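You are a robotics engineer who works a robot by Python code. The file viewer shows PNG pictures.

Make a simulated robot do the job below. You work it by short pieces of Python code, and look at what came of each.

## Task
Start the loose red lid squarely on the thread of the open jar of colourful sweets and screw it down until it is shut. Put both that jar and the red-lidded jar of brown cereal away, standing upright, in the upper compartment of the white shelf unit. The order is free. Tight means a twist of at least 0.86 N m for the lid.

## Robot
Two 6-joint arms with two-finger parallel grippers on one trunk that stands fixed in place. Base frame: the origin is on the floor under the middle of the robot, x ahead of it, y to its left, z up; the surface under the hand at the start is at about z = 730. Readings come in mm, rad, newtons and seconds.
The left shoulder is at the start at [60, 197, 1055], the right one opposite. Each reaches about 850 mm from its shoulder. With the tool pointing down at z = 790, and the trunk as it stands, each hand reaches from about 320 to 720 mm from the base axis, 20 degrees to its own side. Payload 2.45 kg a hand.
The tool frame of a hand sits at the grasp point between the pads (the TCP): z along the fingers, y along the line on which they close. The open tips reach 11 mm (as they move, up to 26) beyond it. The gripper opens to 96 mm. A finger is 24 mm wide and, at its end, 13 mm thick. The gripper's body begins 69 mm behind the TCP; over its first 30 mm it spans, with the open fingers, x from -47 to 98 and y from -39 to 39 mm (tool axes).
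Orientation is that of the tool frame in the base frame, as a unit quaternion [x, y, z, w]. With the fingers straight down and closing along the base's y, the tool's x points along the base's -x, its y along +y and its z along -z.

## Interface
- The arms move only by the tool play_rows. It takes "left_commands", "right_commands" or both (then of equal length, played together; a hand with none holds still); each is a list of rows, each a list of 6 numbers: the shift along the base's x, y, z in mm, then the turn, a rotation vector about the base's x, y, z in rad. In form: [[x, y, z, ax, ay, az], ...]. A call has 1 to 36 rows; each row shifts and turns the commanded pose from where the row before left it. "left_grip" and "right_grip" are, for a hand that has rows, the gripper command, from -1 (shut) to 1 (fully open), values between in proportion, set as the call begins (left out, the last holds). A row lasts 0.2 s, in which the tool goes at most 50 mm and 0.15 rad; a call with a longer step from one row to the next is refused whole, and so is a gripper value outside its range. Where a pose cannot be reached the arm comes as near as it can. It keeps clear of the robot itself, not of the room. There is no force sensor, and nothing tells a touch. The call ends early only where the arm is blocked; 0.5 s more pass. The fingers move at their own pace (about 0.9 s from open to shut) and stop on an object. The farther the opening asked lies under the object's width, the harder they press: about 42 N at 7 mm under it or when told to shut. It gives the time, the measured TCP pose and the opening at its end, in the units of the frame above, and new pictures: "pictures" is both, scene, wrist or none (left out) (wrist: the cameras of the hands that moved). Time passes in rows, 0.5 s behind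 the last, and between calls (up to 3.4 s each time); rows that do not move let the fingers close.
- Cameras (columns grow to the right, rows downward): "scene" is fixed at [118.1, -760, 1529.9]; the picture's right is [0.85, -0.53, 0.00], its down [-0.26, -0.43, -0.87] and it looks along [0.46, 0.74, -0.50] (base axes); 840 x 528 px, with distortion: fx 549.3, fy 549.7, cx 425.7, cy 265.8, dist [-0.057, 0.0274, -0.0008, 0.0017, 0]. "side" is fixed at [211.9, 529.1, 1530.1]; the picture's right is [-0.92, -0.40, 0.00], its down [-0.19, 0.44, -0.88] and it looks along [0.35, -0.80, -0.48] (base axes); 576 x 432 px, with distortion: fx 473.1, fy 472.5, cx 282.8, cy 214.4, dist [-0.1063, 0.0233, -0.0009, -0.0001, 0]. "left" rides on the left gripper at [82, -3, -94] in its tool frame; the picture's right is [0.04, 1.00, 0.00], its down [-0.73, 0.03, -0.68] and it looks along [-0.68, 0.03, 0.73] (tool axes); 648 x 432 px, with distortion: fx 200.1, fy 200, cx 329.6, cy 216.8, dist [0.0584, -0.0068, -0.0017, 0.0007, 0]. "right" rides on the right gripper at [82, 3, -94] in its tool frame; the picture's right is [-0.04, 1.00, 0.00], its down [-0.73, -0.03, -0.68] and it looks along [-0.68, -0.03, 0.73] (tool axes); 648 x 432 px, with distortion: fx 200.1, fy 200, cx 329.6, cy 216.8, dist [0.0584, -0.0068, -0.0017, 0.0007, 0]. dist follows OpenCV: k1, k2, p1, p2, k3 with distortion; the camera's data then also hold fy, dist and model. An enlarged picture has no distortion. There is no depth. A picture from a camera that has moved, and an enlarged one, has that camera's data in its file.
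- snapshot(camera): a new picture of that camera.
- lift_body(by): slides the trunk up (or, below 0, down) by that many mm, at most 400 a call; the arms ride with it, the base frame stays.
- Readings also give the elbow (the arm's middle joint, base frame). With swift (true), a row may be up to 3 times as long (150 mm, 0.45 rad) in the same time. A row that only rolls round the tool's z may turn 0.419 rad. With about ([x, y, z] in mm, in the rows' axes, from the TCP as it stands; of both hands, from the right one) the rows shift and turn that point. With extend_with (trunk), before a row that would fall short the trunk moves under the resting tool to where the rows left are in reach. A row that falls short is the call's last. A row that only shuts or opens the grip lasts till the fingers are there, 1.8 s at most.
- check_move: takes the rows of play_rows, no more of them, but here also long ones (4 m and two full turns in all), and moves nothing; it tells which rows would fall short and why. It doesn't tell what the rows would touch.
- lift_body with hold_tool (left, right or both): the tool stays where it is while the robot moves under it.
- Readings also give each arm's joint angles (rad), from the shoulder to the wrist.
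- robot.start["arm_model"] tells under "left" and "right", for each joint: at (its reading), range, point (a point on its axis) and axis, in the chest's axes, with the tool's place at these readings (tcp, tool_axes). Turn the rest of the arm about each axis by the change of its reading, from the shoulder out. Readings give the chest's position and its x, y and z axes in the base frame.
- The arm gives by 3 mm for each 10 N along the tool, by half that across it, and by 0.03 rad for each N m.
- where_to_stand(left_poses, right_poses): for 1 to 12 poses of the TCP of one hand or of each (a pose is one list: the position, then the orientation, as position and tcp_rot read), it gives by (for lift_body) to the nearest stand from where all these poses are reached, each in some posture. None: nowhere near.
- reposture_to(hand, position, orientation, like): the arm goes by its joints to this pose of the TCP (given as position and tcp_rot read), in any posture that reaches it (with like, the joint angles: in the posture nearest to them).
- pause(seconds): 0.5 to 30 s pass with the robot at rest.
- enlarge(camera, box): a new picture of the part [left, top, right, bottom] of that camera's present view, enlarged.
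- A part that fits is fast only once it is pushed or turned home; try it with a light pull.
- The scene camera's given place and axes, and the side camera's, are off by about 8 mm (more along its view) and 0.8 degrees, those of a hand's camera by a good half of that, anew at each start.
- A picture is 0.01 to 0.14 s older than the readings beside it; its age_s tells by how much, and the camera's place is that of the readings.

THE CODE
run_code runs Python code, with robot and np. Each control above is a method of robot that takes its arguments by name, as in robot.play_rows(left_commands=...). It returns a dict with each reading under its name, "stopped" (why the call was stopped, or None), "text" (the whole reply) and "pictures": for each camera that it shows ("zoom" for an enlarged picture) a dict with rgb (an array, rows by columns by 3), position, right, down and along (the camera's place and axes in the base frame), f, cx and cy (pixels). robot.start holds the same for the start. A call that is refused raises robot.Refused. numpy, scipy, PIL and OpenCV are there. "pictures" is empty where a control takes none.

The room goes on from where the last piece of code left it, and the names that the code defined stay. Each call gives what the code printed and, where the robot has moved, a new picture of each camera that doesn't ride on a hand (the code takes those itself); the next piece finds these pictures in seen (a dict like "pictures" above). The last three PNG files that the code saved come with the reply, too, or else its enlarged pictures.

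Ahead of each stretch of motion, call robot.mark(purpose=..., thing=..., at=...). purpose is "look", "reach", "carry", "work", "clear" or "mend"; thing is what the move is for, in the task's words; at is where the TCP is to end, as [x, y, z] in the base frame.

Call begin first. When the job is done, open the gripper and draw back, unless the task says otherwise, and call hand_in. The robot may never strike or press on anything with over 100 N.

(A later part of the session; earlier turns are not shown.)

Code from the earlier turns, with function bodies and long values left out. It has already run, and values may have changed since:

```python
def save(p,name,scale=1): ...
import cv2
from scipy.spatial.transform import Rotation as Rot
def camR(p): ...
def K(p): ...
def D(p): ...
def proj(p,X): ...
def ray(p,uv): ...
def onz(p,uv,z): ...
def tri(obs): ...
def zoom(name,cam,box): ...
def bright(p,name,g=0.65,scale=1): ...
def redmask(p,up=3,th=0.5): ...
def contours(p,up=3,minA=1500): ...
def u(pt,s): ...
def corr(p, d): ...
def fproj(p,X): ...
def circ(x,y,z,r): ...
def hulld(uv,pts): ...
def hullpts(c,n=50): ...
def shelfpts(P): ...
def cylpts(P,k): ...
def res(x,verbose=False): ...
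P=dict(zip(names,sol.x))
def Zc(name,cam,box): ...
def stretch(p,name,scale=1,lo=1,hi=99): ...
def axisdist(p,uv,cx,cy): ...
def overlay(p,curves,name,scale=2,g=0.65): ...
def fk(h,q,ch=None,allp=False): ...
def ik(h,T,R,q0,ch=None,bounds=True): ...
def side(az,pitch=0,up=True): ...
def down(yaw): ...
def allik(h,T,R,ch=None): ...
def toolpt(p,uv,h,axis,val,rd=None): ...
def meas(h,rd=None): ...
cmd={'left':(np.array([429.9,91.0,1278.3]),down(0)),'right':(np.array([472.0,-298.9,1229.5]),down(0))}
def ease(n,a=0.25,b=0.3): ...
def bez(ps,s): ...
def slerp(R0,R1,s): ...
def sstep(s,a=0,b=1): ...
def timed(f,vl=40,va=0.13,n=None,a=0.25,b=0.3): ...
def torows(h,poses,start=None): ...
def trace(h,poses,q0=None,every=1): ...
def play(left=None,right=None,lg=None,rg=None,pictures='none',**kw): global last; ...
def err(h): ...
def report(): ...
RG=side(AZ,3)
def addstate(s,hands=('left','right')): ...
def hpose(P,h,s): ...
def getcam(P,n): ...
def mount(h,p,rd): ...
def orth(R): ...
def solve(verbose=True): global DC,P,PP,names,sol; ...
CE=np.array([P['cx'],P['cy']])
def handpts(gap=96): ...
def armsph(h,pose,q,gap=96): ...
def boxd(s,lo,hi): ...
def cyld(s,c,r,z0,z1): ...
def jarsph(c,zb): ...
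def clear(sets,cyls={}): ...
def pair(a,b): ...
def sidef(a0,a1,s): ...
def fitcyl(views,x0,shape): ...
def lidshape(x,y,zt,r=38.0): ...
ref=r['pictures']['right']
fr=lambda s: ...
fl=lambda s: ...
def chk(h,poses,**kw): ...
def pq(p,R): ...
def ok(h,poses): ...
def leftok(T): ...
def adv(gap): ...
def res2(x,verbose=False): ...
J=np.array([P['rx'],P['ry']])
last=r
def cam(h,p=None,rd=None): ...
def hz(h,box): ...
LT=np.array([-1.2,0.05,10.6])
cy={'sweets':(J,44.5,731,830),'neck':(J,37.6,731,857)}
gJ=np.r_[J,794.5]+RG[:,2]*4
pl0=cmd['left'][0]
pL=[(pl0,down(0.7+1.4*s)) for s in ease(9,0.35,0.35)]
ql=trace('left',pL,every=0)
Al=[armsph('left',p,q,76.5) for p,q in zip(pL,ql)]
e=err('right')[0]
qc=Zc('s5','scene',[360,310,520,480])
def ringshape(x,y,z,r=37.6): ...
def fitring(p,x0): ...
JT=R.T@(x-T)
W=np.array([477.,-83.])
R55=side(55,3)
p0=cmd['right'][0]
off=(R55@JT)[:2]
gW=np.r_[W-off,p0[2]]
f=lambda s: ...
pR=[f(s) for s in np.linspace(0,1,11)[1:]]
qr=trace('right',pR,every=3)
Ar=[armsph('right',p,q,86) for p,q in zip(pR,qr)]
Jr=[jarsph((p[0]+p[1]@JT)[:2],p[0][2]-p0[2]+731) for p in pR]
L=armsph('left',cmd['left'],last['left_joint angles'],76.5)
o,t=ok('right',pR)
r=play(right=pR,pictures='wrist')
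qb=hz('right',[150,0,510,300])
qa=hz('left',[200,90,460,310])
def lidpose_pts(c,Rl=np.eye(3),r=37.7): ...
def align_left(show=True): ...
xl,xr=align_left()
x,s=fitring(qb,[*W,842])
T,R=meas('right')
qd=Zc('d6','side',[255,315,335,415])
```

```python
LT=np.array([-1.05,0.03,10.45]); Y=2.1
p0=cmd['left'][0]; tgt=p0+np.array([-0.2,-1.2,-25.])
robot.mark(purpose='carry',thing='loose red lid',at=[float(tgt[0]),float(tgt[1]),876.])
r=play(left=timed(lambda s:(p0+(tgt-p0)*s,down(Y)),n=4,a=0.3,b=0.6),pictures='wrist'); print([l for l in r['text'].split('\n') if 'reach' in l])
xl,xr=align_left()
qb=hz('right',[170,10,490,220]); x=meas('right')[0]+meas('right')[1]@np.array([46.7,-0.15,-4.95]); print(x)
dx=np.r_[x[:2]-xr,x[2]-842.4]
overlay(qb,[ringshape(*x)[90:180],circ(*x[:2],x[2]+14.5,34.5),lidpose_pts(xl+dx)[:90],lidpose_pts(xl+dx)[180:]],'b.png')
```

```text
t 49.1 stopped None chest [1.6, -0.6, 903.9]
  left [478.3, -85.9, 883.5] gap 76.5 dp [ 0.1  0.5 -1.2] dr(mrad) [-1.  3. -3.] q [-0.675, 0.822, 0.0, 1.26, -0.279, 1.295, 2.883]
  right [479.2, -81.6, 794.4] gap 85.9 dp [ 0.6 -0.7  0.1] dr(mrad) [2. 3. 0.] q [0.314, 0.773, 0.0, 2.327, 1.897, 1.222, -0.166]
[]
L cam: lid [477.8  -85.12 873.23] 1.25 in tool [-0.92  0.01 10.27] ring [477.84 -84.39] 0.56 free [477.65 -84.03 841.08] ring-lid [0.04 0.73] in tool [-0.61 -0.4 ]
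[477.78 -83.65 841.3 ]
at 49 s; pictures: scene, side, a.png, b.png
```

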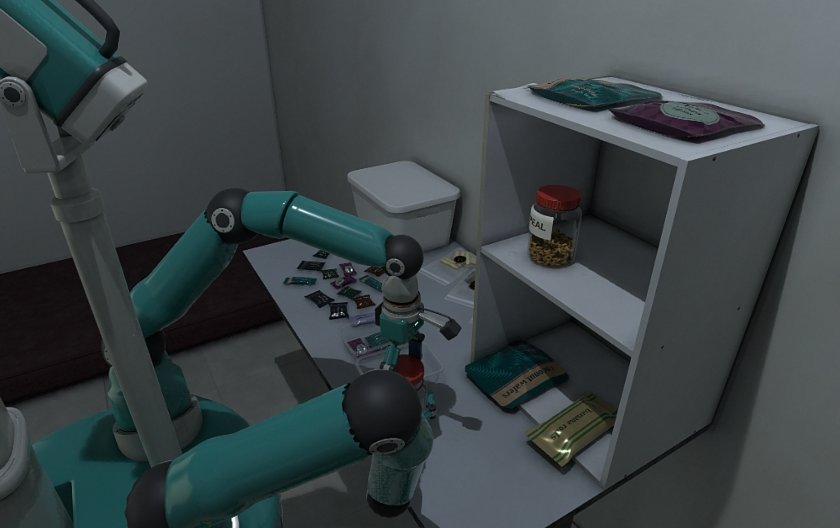

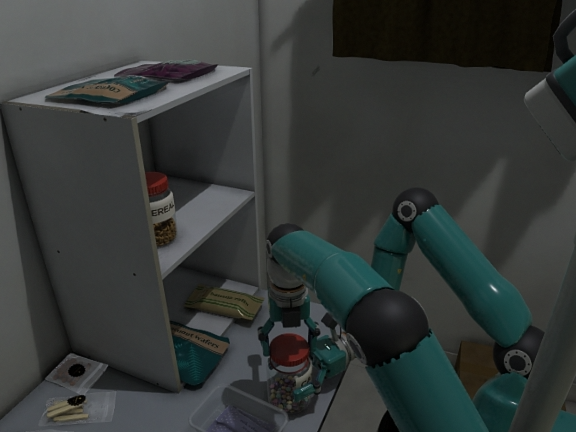

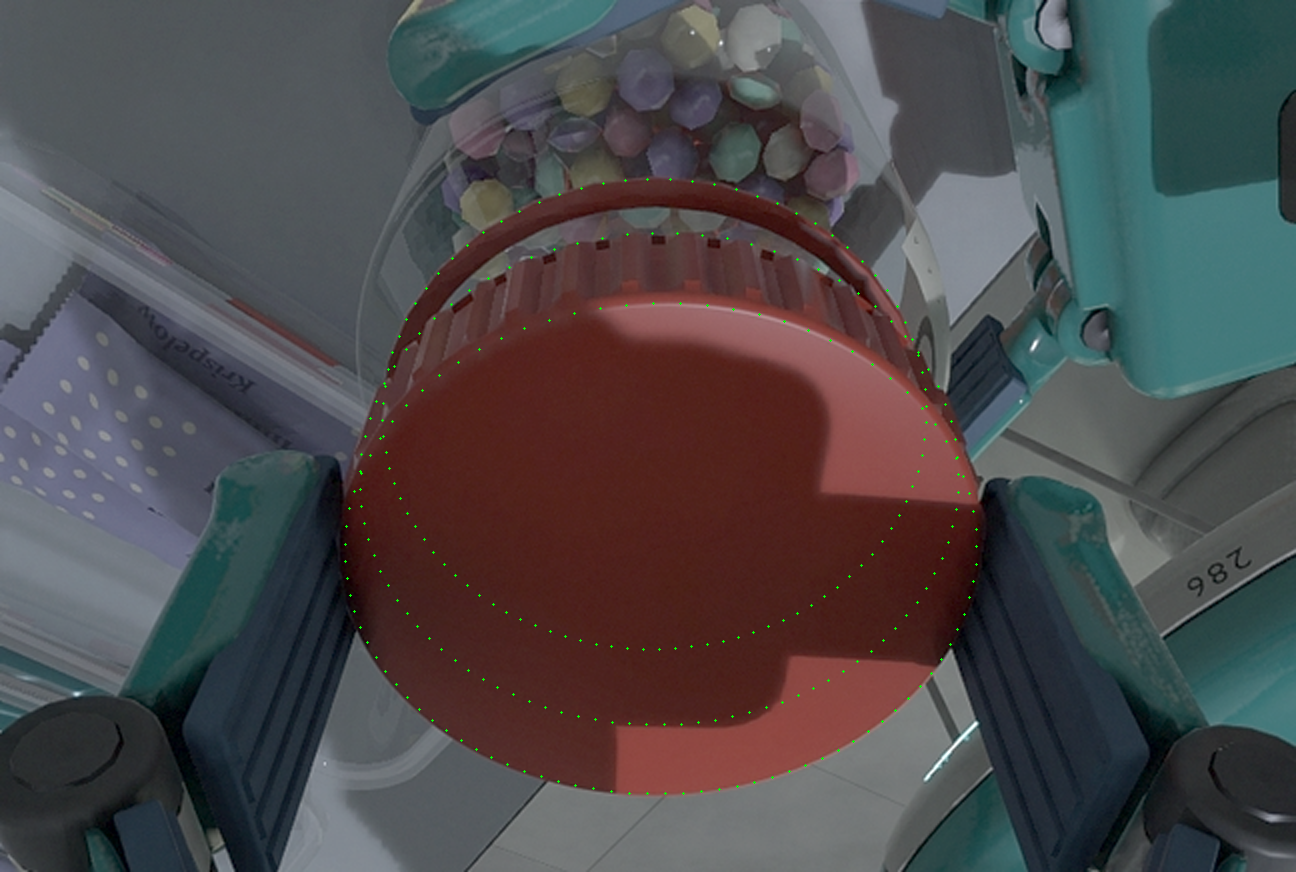

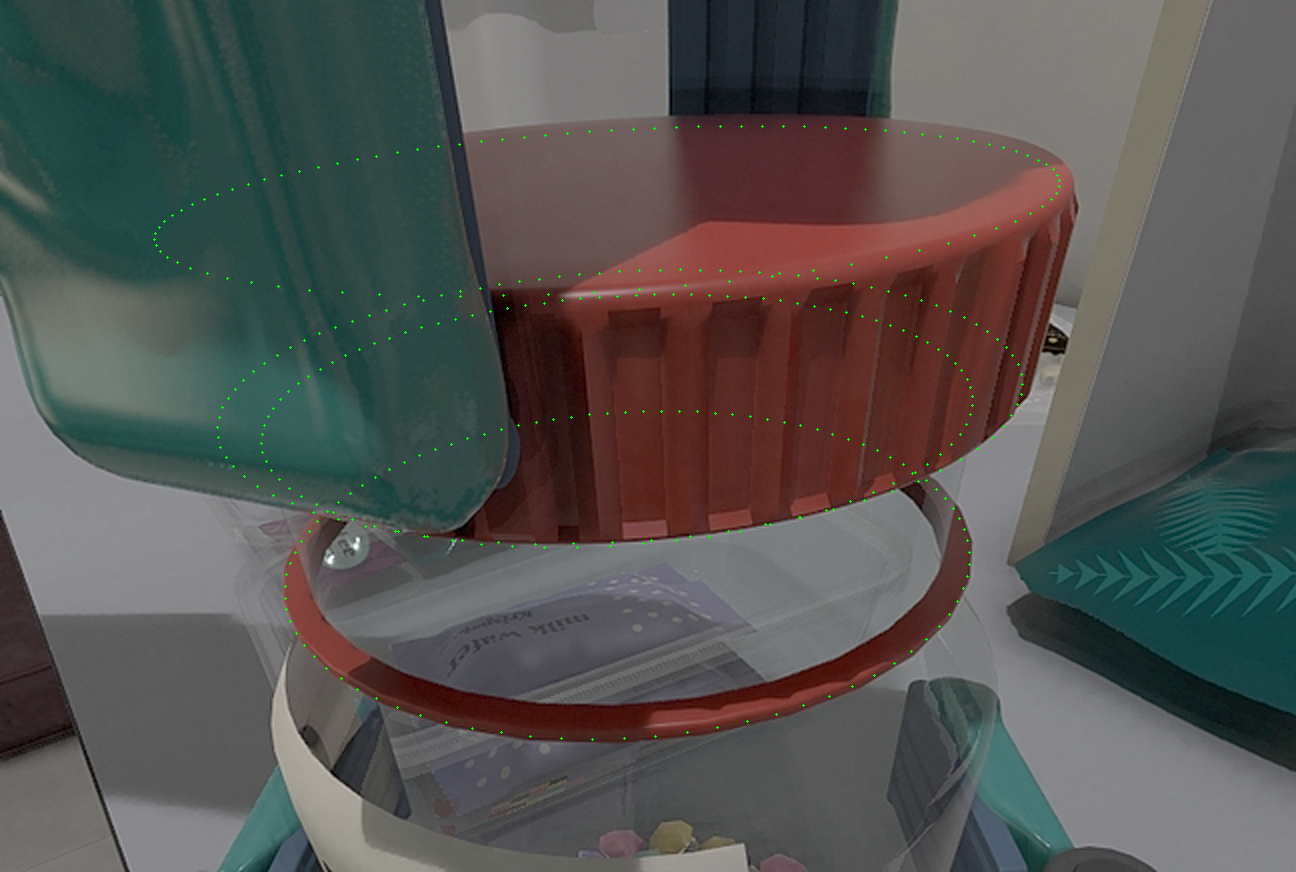

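```python
def align_right(q,guess,xmin=None,show='b.png'):
    T,R=meas('right'); x0=T+R@np.array([46.7,-0.15,-4.95])
    allc=np.vstack(contours(q,minA=100))
    dl=hulld(fproj(q,lidpose_pts(x0+guess,r=37.9)),allc); dr=hulld(fproj(q,ringshape(*x0)),allc)
    rp=allc[(dl>3)&(np.abs(dr)<3)]; h=cv2.convexHull(rp.astype(np.float32))[:,0,:].astype(float); rp=rp[hulld(h,rp)>-0.8]
    xr,sr=fitcyl([(q,rp[::5])],x0,lambda x:ringshape(*x))
    lp=allc[(np.abs(dl)<6)]; lp=lp[lp[:,0]>xmin] if xmin else lp
    h=cv2.convexHull(lp.astype(np.float32))[:,0,:].astype(float); lp=lp[hulld(h,lp)>-1.2]
    xl,sl=fitcyl([(q,lp[::5])],x0+guess,lambda x:lidpose_pts(x,r=37.9))
    print('R cam: ring in tool',R.T@(xr-T),round(sr,2),'lid-ring',xl-xr,round(sl,2),'lateral',((xl-xr)@R[:,1]).round(2))
    if show: overlay(q,[ringshape(*xr)[90:180],lidpose_pts(xl,r=37.9)[:90],lidpose_pts(xl,r=37.9)[180:]],show)
    return xl-xr
d=align_right(qb,np.array([0,-0.7,30.8]),xmin=262)
```

```text
R cam: ring in tool [46.87 -0.11 -5.12] 0.47 lid-ring [-0.72 -1.44 31.37] 1.43 lateral 0.13
at 49 s; pictures: b.png
```

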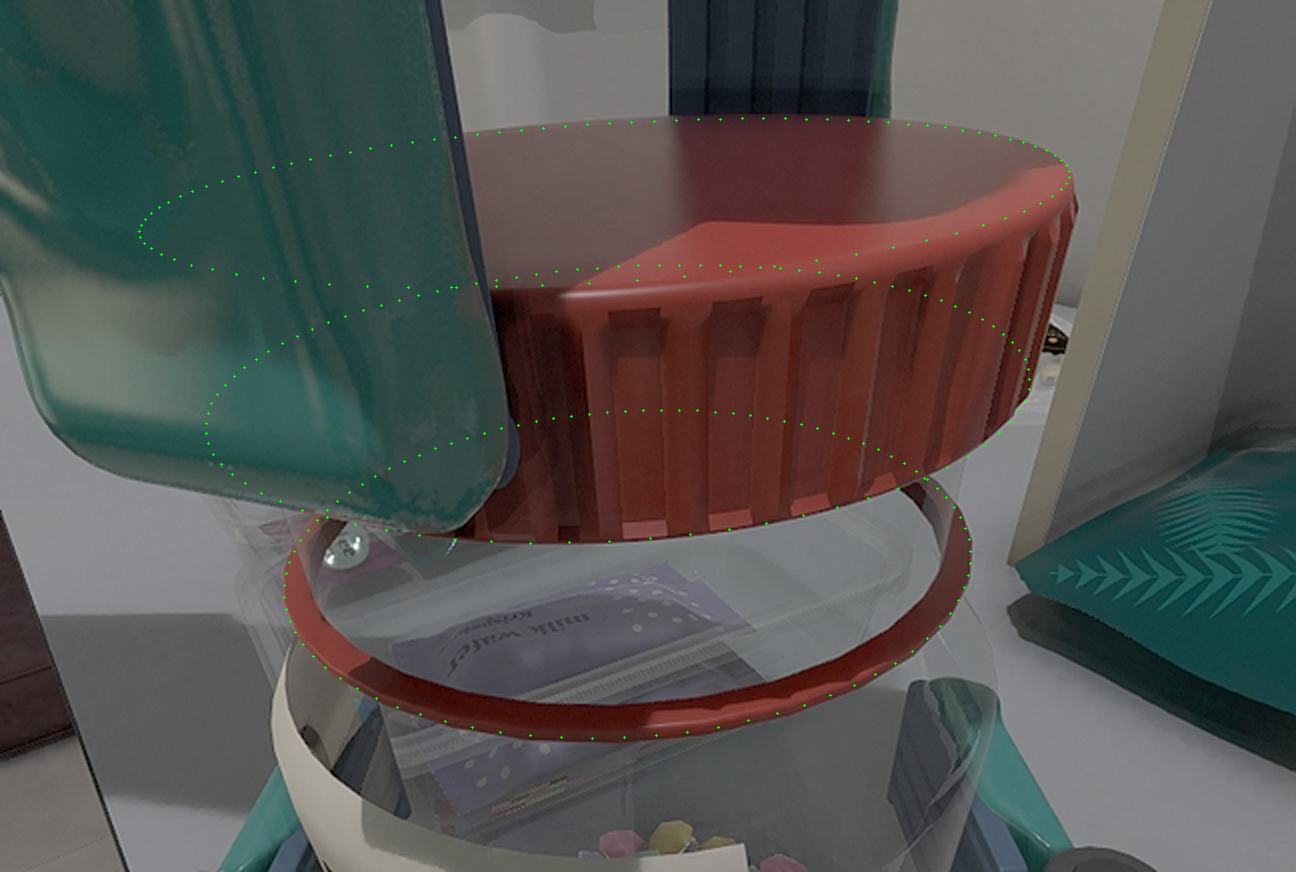

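```python
p0=cmd['left'][0]; a=p0+np.array([0.2,0.9,-2.]); b=a+[0,0,-8.]
r=play(left=[(a,down(Y)),(a+[0,0,-3.5],down(Y)),(a+[0,0,-6.5],down(Y)),(b,down(Y))],pictures='wrist')
xl,xr=align_left()
qb=hz('right',[170,10,490,220]); d=align_right(qb,np.array([0,0,23.]),xmin=270)
```

```text
t 50.3 stopped None chest [1.6, -0.6, 903.8]
  left [477.0, -83.2, 874.0] gap 76.5 dp [-1.4  2.3 -0.7] dr(mrad) [-3.  2. -3.] q [-0.668, 0.824, 0.0, 1.293, -0.281, 1.258, 2.887]
  right [479.0, -81.2, 794.5] gap 85.9 dp [ 0.4 -0.3  0.2] dr(mrad) [-1.  2.  0.] q [0.312, 0.773, 0.0, 2.328, 1.897, 1.223, -0.171]
L cam: lid [476.61 -82.61 863.77] 1.31 in tool [-0.73  0.01 10.23] ring [476.36 -82.4 ] 0.93 free [476.03 -81.87 840.35] ring-lid [-0.24  0.2 ] in tool [-0.3   0.11]
R cam: ring in tool [46.53 -0.14 -5.01] 0.46 lid-ring [ 3.9   2.29 19.95] 0.36 lateral 1.86
at 50 s; pictures: scene, side, a.png, b.png
```

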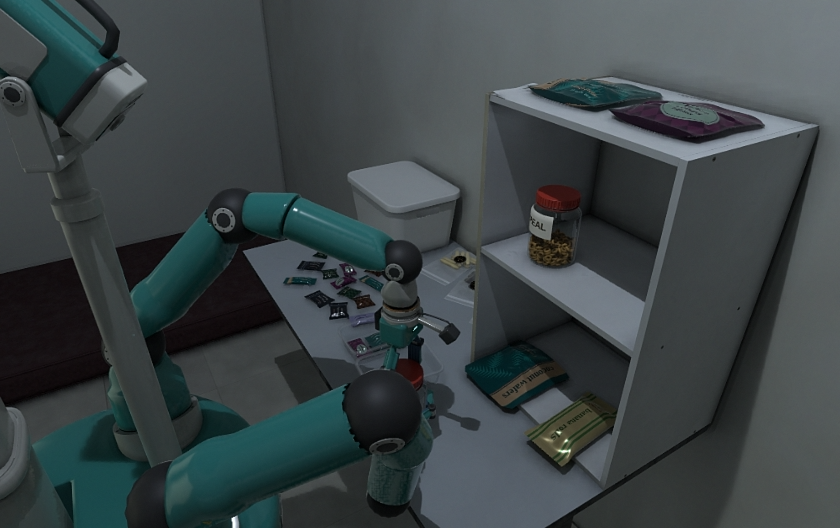

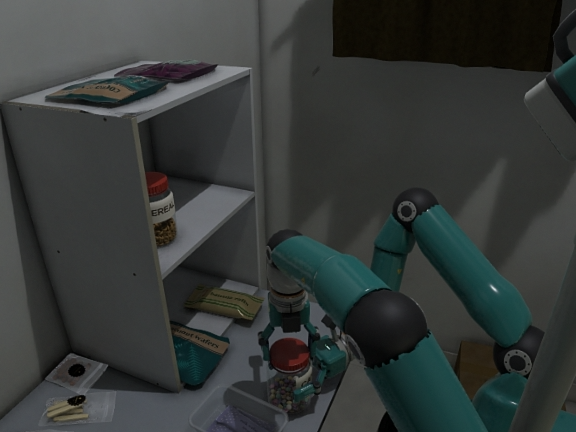

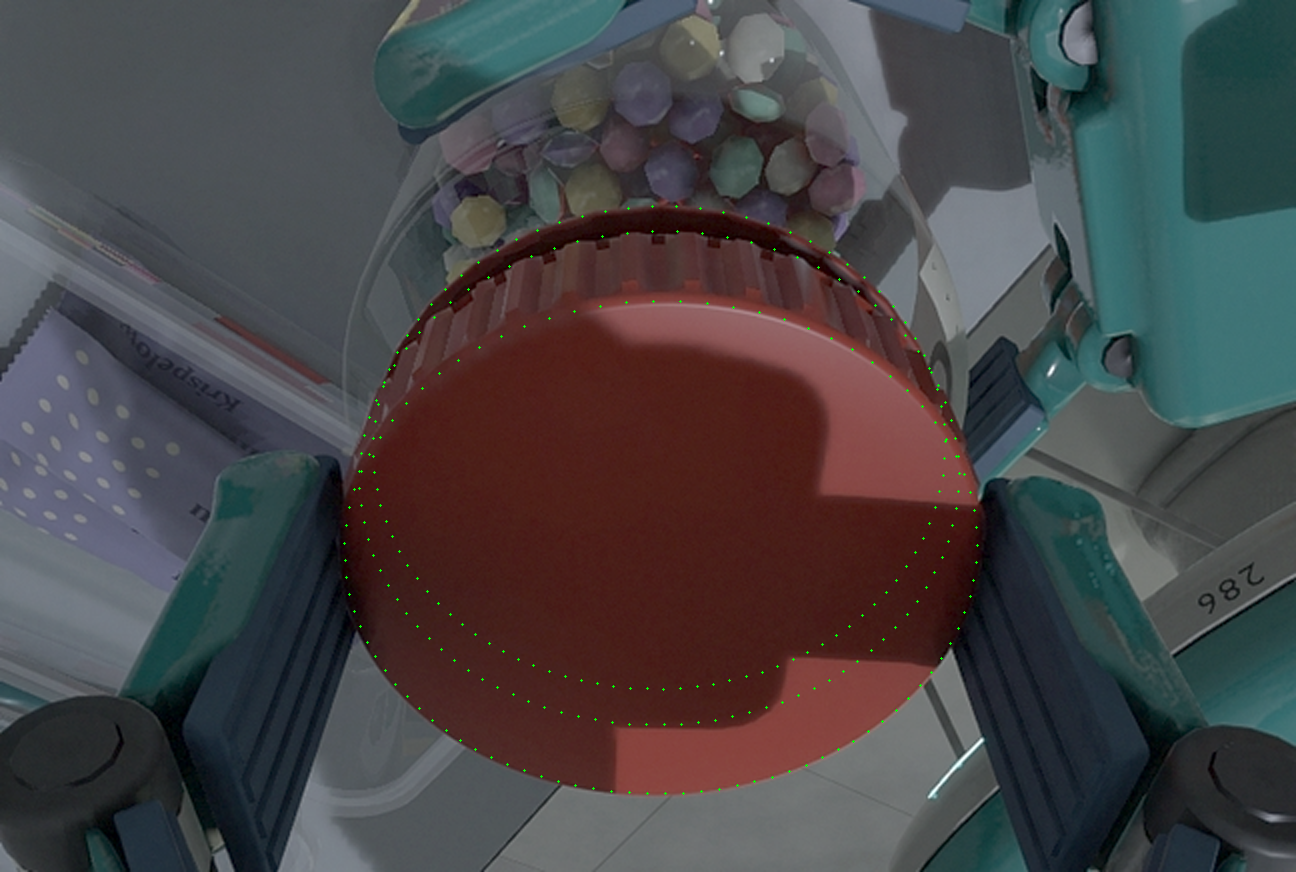

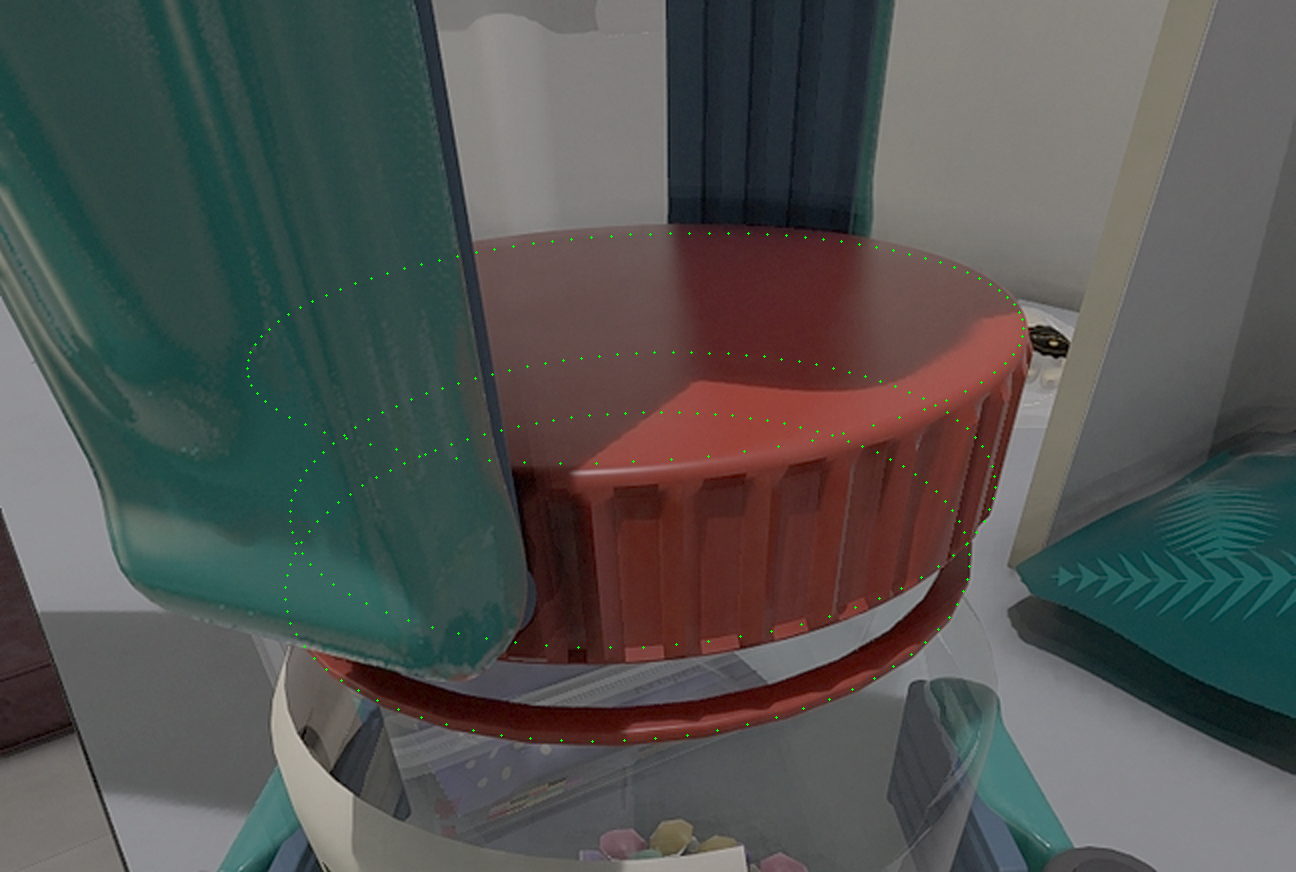

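```python
def fit_manual(q,pts,guess,tilt=False,show='b.png'):
    T,R=meas('right'); x0=T+R@np.array([46.6,-0.14,-5.0]); pts=np.array([u(p,2) for p in pts])
    sh=lambda x: lidpose_pts(x[:3],Rot.from_rotvec([x[3],x[4],0]).as_matrix() if tilt else np.eye(3),r=37.9)
    x,s=fitcyl([(q,pts)],np.r_[x0+guess,[0,0] if tilt else []],sh)
    print('lid-ring',x[:3]-x0,np.degrees(x[3:]),round(s,2))
    if show: overlay(q,[ringshape(*x0)[90:180],sh(x)[:90],sh(x)[180:]],show)
    return x[:3]-x0
pts=[(480,241),(580,229),(690,224),(800,230),(900,248),(980,277),(1026,322),(1031,360),(993,505),(520,660),(600,662),(700,655),(800,634),(880,604),(940,570)]
fit_manual(qb,pts,np.array([0,0,22.])); fit_manual(qb,pts,np.array([0,0,22.]),True)
qd=Zc('d7','side',[260,325,325,400]); stretch(qd,'a.png',2)
```

```text
lid-ring [ 0.03 -0.22 21.38] [] 0.84
lid-ring [ 0.95  0.27 21.04] [ 0.56 -0.03] 0.6
at 50 s; pictures: b.png, a.png
```

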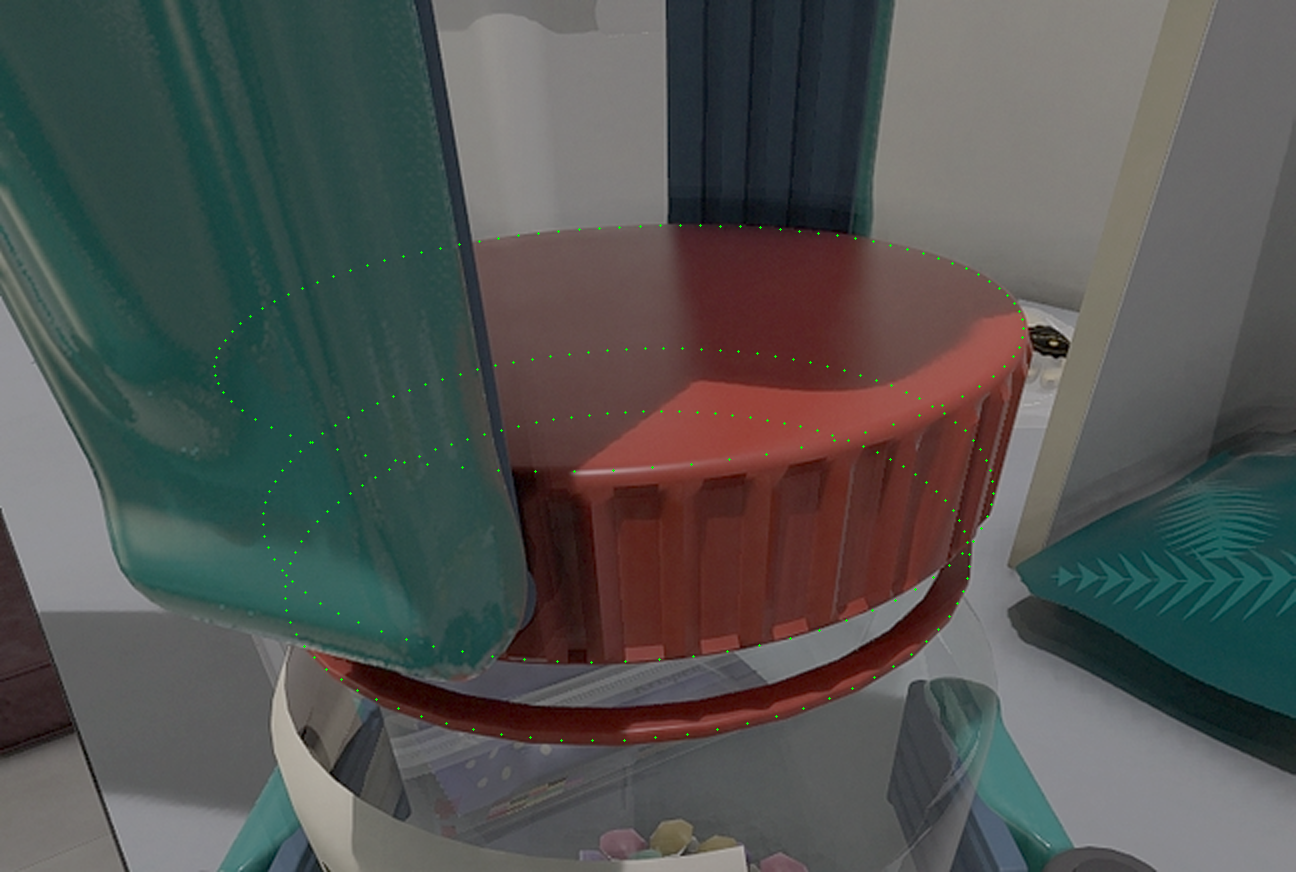

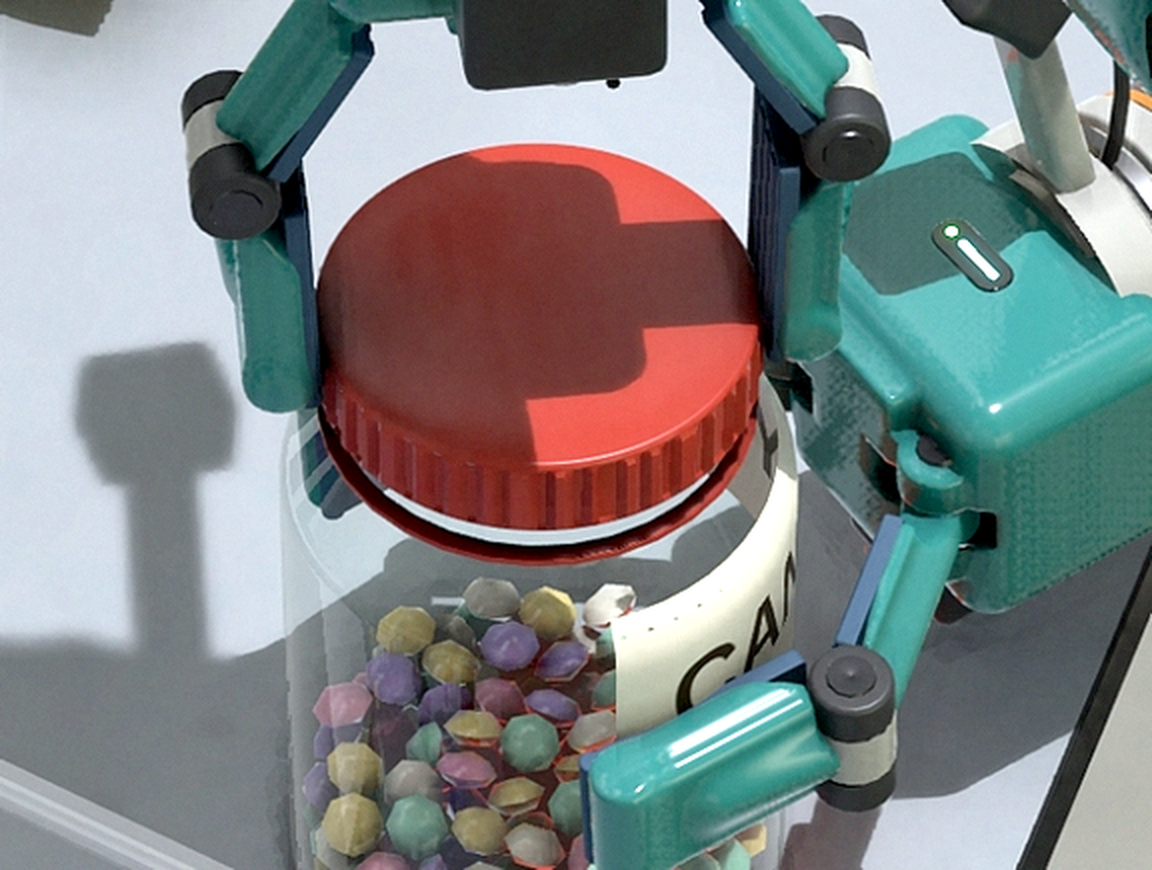

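```python
LT=np.array([-0.8,0.0,10.25])
axisC=(cmd['left'][0]+down(Y)@LT)[:2]
def screwpose(y,z): R=down(y); return (np.r_[axisC-(R@LT)[:2],z],R)
z0=cmd['left'][0][2]; Y0=Y
robot.mark(purpose='work',thing='loose red lid',at=[float(axisC[0]),float(axisC[1]),870.])
base={h:(err(h)[0].copy(),err(h)[1].copy()) for h in('left','right')}
ss=ease(12,0.25,0.2)
pL=[screwpose(Y0-3.1*s,z0-1.5*min(1,(i+1)/2)-1.6*s) for i,s in enumerate(ss)]
o,t=ok('left',pL); print(t)
try:
    r=play(left=pL,pictures='wrist')
except robot.Refused as e:
    print('refused',e)
    ss=ease(26,0.15,0.15); pL=[screwpose(Y0-3.1*s,z0-1.5*min(1,(i+1)/3)-1.6*s) for i,s in enumerate(ss)]
    r=play(left=pL,pictures='wrist')
Y=Y0-3.1; print([l for l in r['text'].split('\n') if 'reach' in l or 'allow' in l])
qb=hz('right',[170,10,490,220]); T,R=meas('right'); x0=T+R@np.array([46.6,-0.14,-5.0])
overlay(qb,[ringshape(*x0)[90:180],lidpose_pts(x0+[0,0,21.3],r=37.9)[:90],lidpose_pts(x0+[0,0,21.3],r=37.9)[180:]],'b.png')
qa=hz('left',[250,95,410,260]); bright(qa,'a.png',scale=2)
```

```text
every row is in reach
t 53.0 stopped None chest [1.5, -0.6, 903.8]
  left [477.1, -83.1, 871.7] gap 76.5 dp [-0.5  1.   0.1] dr(mrad) [ 3. -6.  7.] q [-0.67, 0.819, 0.0, 1.311, -0.293, 1.246, -0.197]
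  right [479.1, -81.2, 794.4] gap 85.9 dp [ 0.5 -0.3  0.1] dr(mrad) [-4.  1. -3.] q [0.311, 0.77, 0.0, 2.33, 1.902, 1.216, -0.171]
["left joints allow a turn about the tool's z of: [2.793, -3.142]"]
at 53 s; pictures: scene, side, b.png, a.png
```

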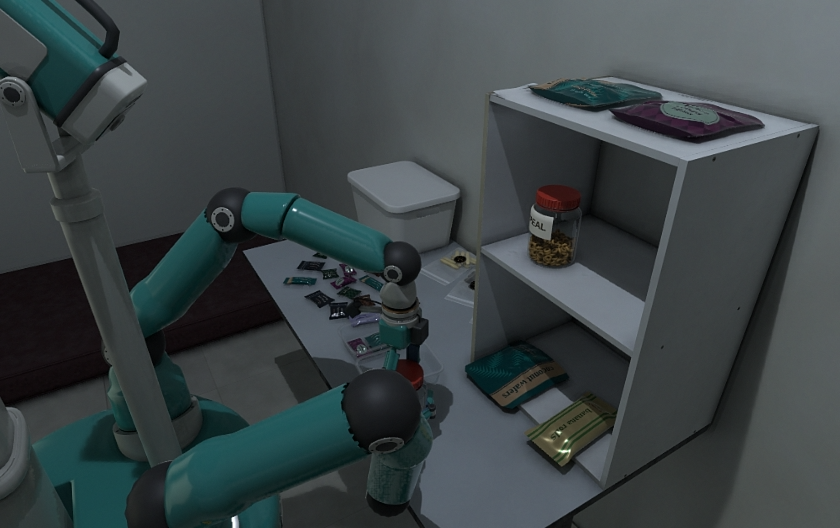

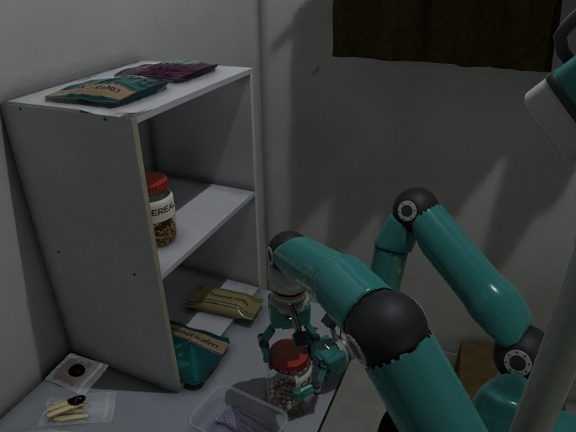

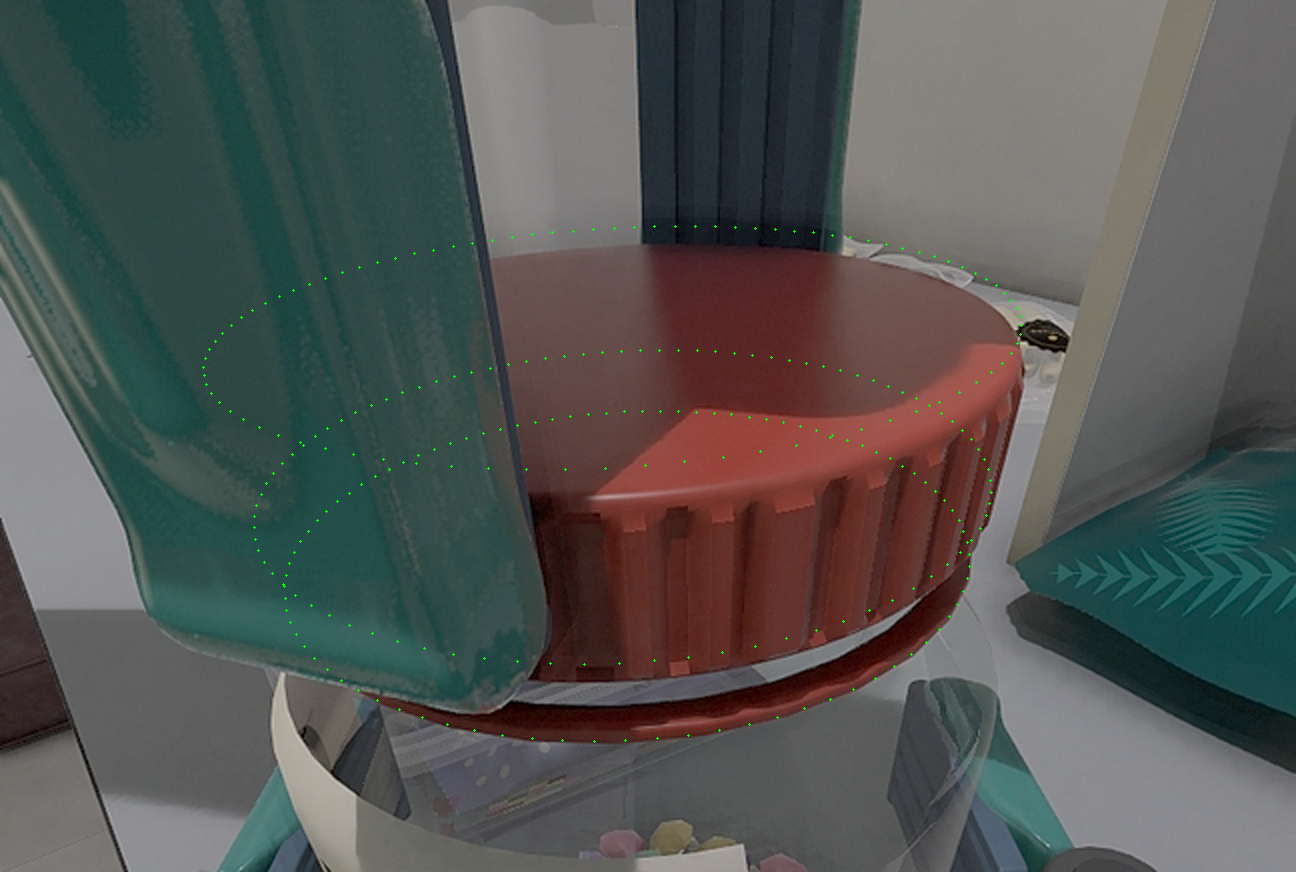

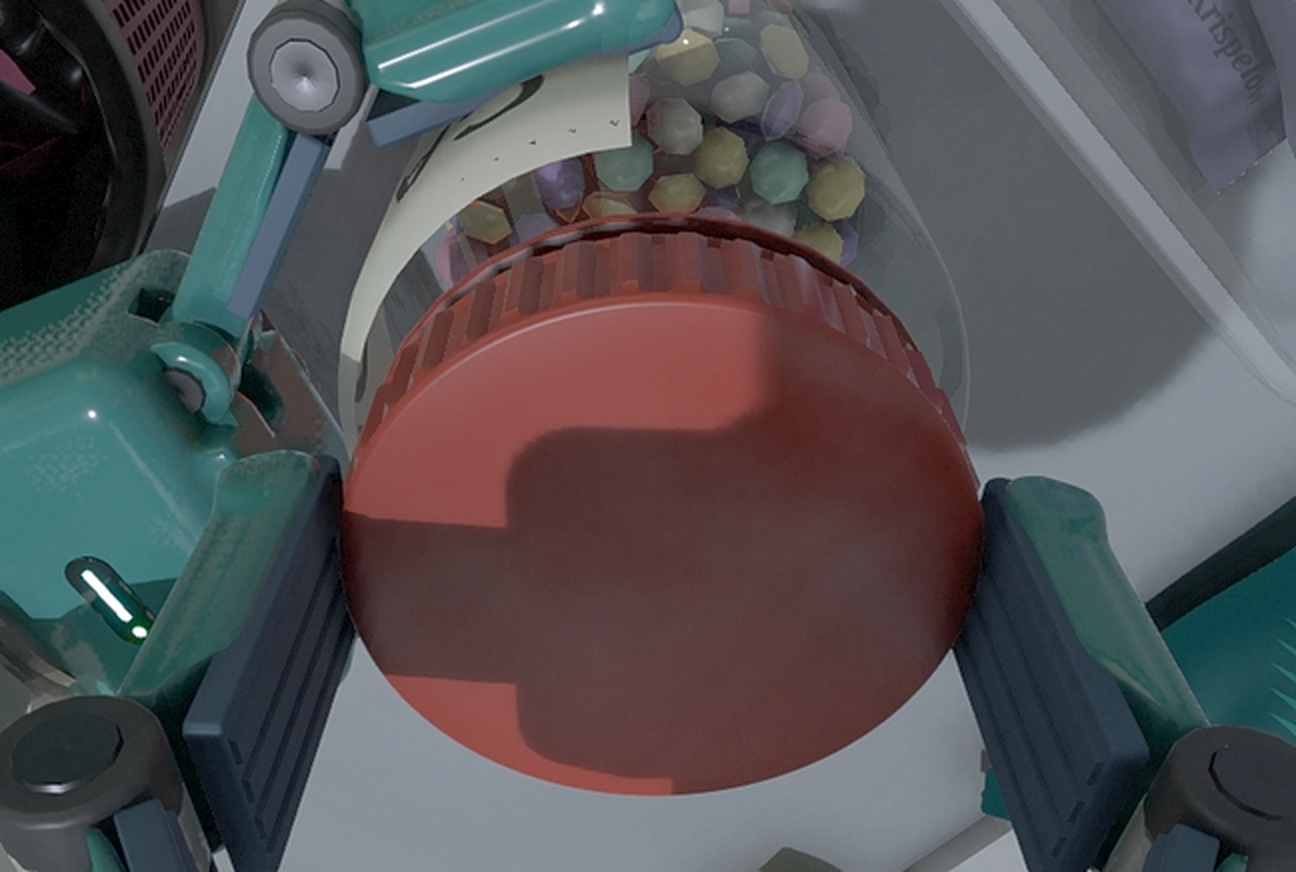

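```python
pts=[(500,258),(600,247),(700,244),(800,250),(900,270),(980,304),(1020,345),(1024,380),(987,525),(545,679),(620,681),(700,675),(800,653),(880,622),(940,585)]
fit_manual(qb,pts,np.array([0,0,20.]))
# the shut cereal jar, by the same camera
q=cam('right',ref,{'right_position':[452.0,-209.0,797.5],'right_tcp_rot':Rot.from_matrix(RG).as_quat()})
qq=getcam(P,'r1_j')
print([axisdist(qq,u(uv,2),*CE) for uv in [(401,150),(868,130)]])
def zat(p,uv,c,rr):
    d=ray(p,uv)[0]; o=p['position']; a=d[0]**2+d[1]**2; b=2*((o[:2]-c)@d[:2]); cc=((o[:2]-c)**2).sum()-rr*rr
    t=(-b-np.sqrt(b*b-4*a*cc))/(2*a); return (o+t*d)[2]
CEc=np.array([P['cx'],P['cy']])
print('cereal: lid bottom, ring bottom',zat(qq,u((630,295),2),CEc,37.9),zat(qq,u((630,330),2),CEc,37.3))
print('sweets: lid bottom, ring bottom',zat(qb,u((620,681),2),x0[:2],37.9),zat(qb,u((620,743),2),x0[:2],37.3))
```

```text
lid-ring [ 0.74  0.34 19.17] [] 0.67
[(38.0, 858.9), (37.9, 858.4)]
cereal: lid bottom, ring bottom 845.6944620482763 840.5889813226013
sweets: lid bottom, ring bottom 846.6433285984409 840.00966873354
at 53 s; pictures: b.png
```

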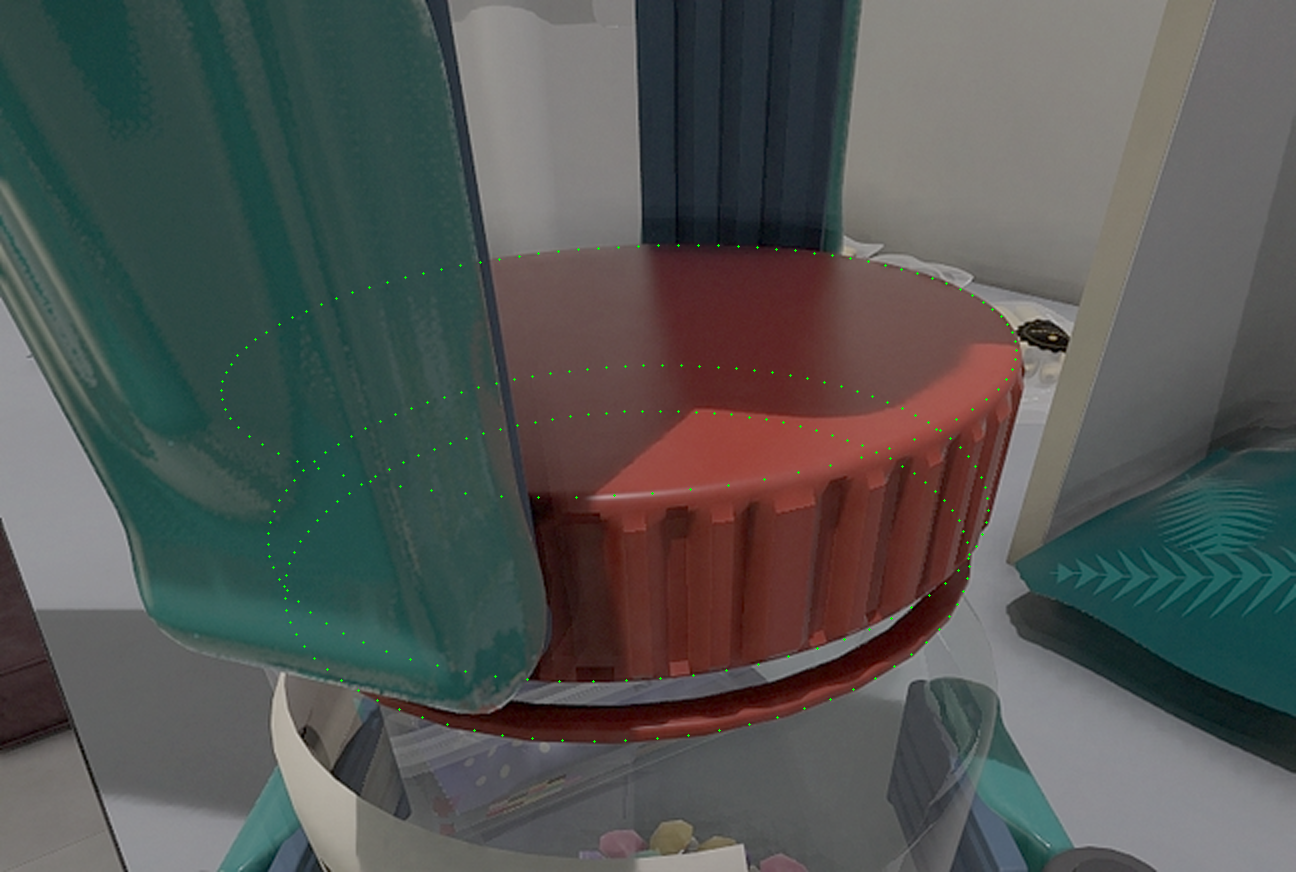

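```python
def twist():
    el=err('left')[1][2]*1000; er=err('right')[1][2]*1000
    return el,er
def turn(da,n,a=0.3,b=0.3):
    global Y
    z=cmd['left'][0][2]; ss=ease(n,a,b) if n>1 else [1.]
    r=play(left=[screwpose(Y-da*s,z-0.62*da*s) for s in ss]); Y-=da
    print('  total',round(Y0-Y,3),'twist mrad L,R',np.round(twist(),1),[l for l in r['text'].split('\n') if 'reach' in l])
    return r
def look(h=18.):
    global qa,qb,x0
    qb=hz('right',[170,10,490,220]); T,R=meas('right'); x0=T+R@np.array([46.6,-0.14,-5.0])
    overlay(qb,[ringshape(*x0)[90:180],lidpose_pts(x0+[0.7,0.3,h],r=37.9)[:90],lidpose_pts(x0+[0.7,0.3,h],r=37.9)[180:]],'b.png')
    qa=hz('left',[250,95,410,260]); bright(qa,'a.png',scale=2)
turn(1.6,7); look(18.2)
```

```text
t 54.8 stopped None chest [1.4, -0.6, 903.9]
  left [477.3, -84.4, 870.7] gap 76.5 dp [-1.4 -0.   0.1] dr(mrad) [-11.  -5.  55.] q [-0.665, 0.82, 0.0, 1.309, -0.286, 1.237, -1.758]
  right [481.0, -82.0, 794.4] gap 85.9 dp [ 2.4 -1.1  0.1] dr(mrad) [  1.  -0. -46.] q [0.304, 0.775, 0.0, 2.358, 1.965, 1.241, -0.215]
  total 4.7 twist mrad L,R [ 55.1 -45.9] []
at 55 s; pictures: scene, side, b.png, a.png
```

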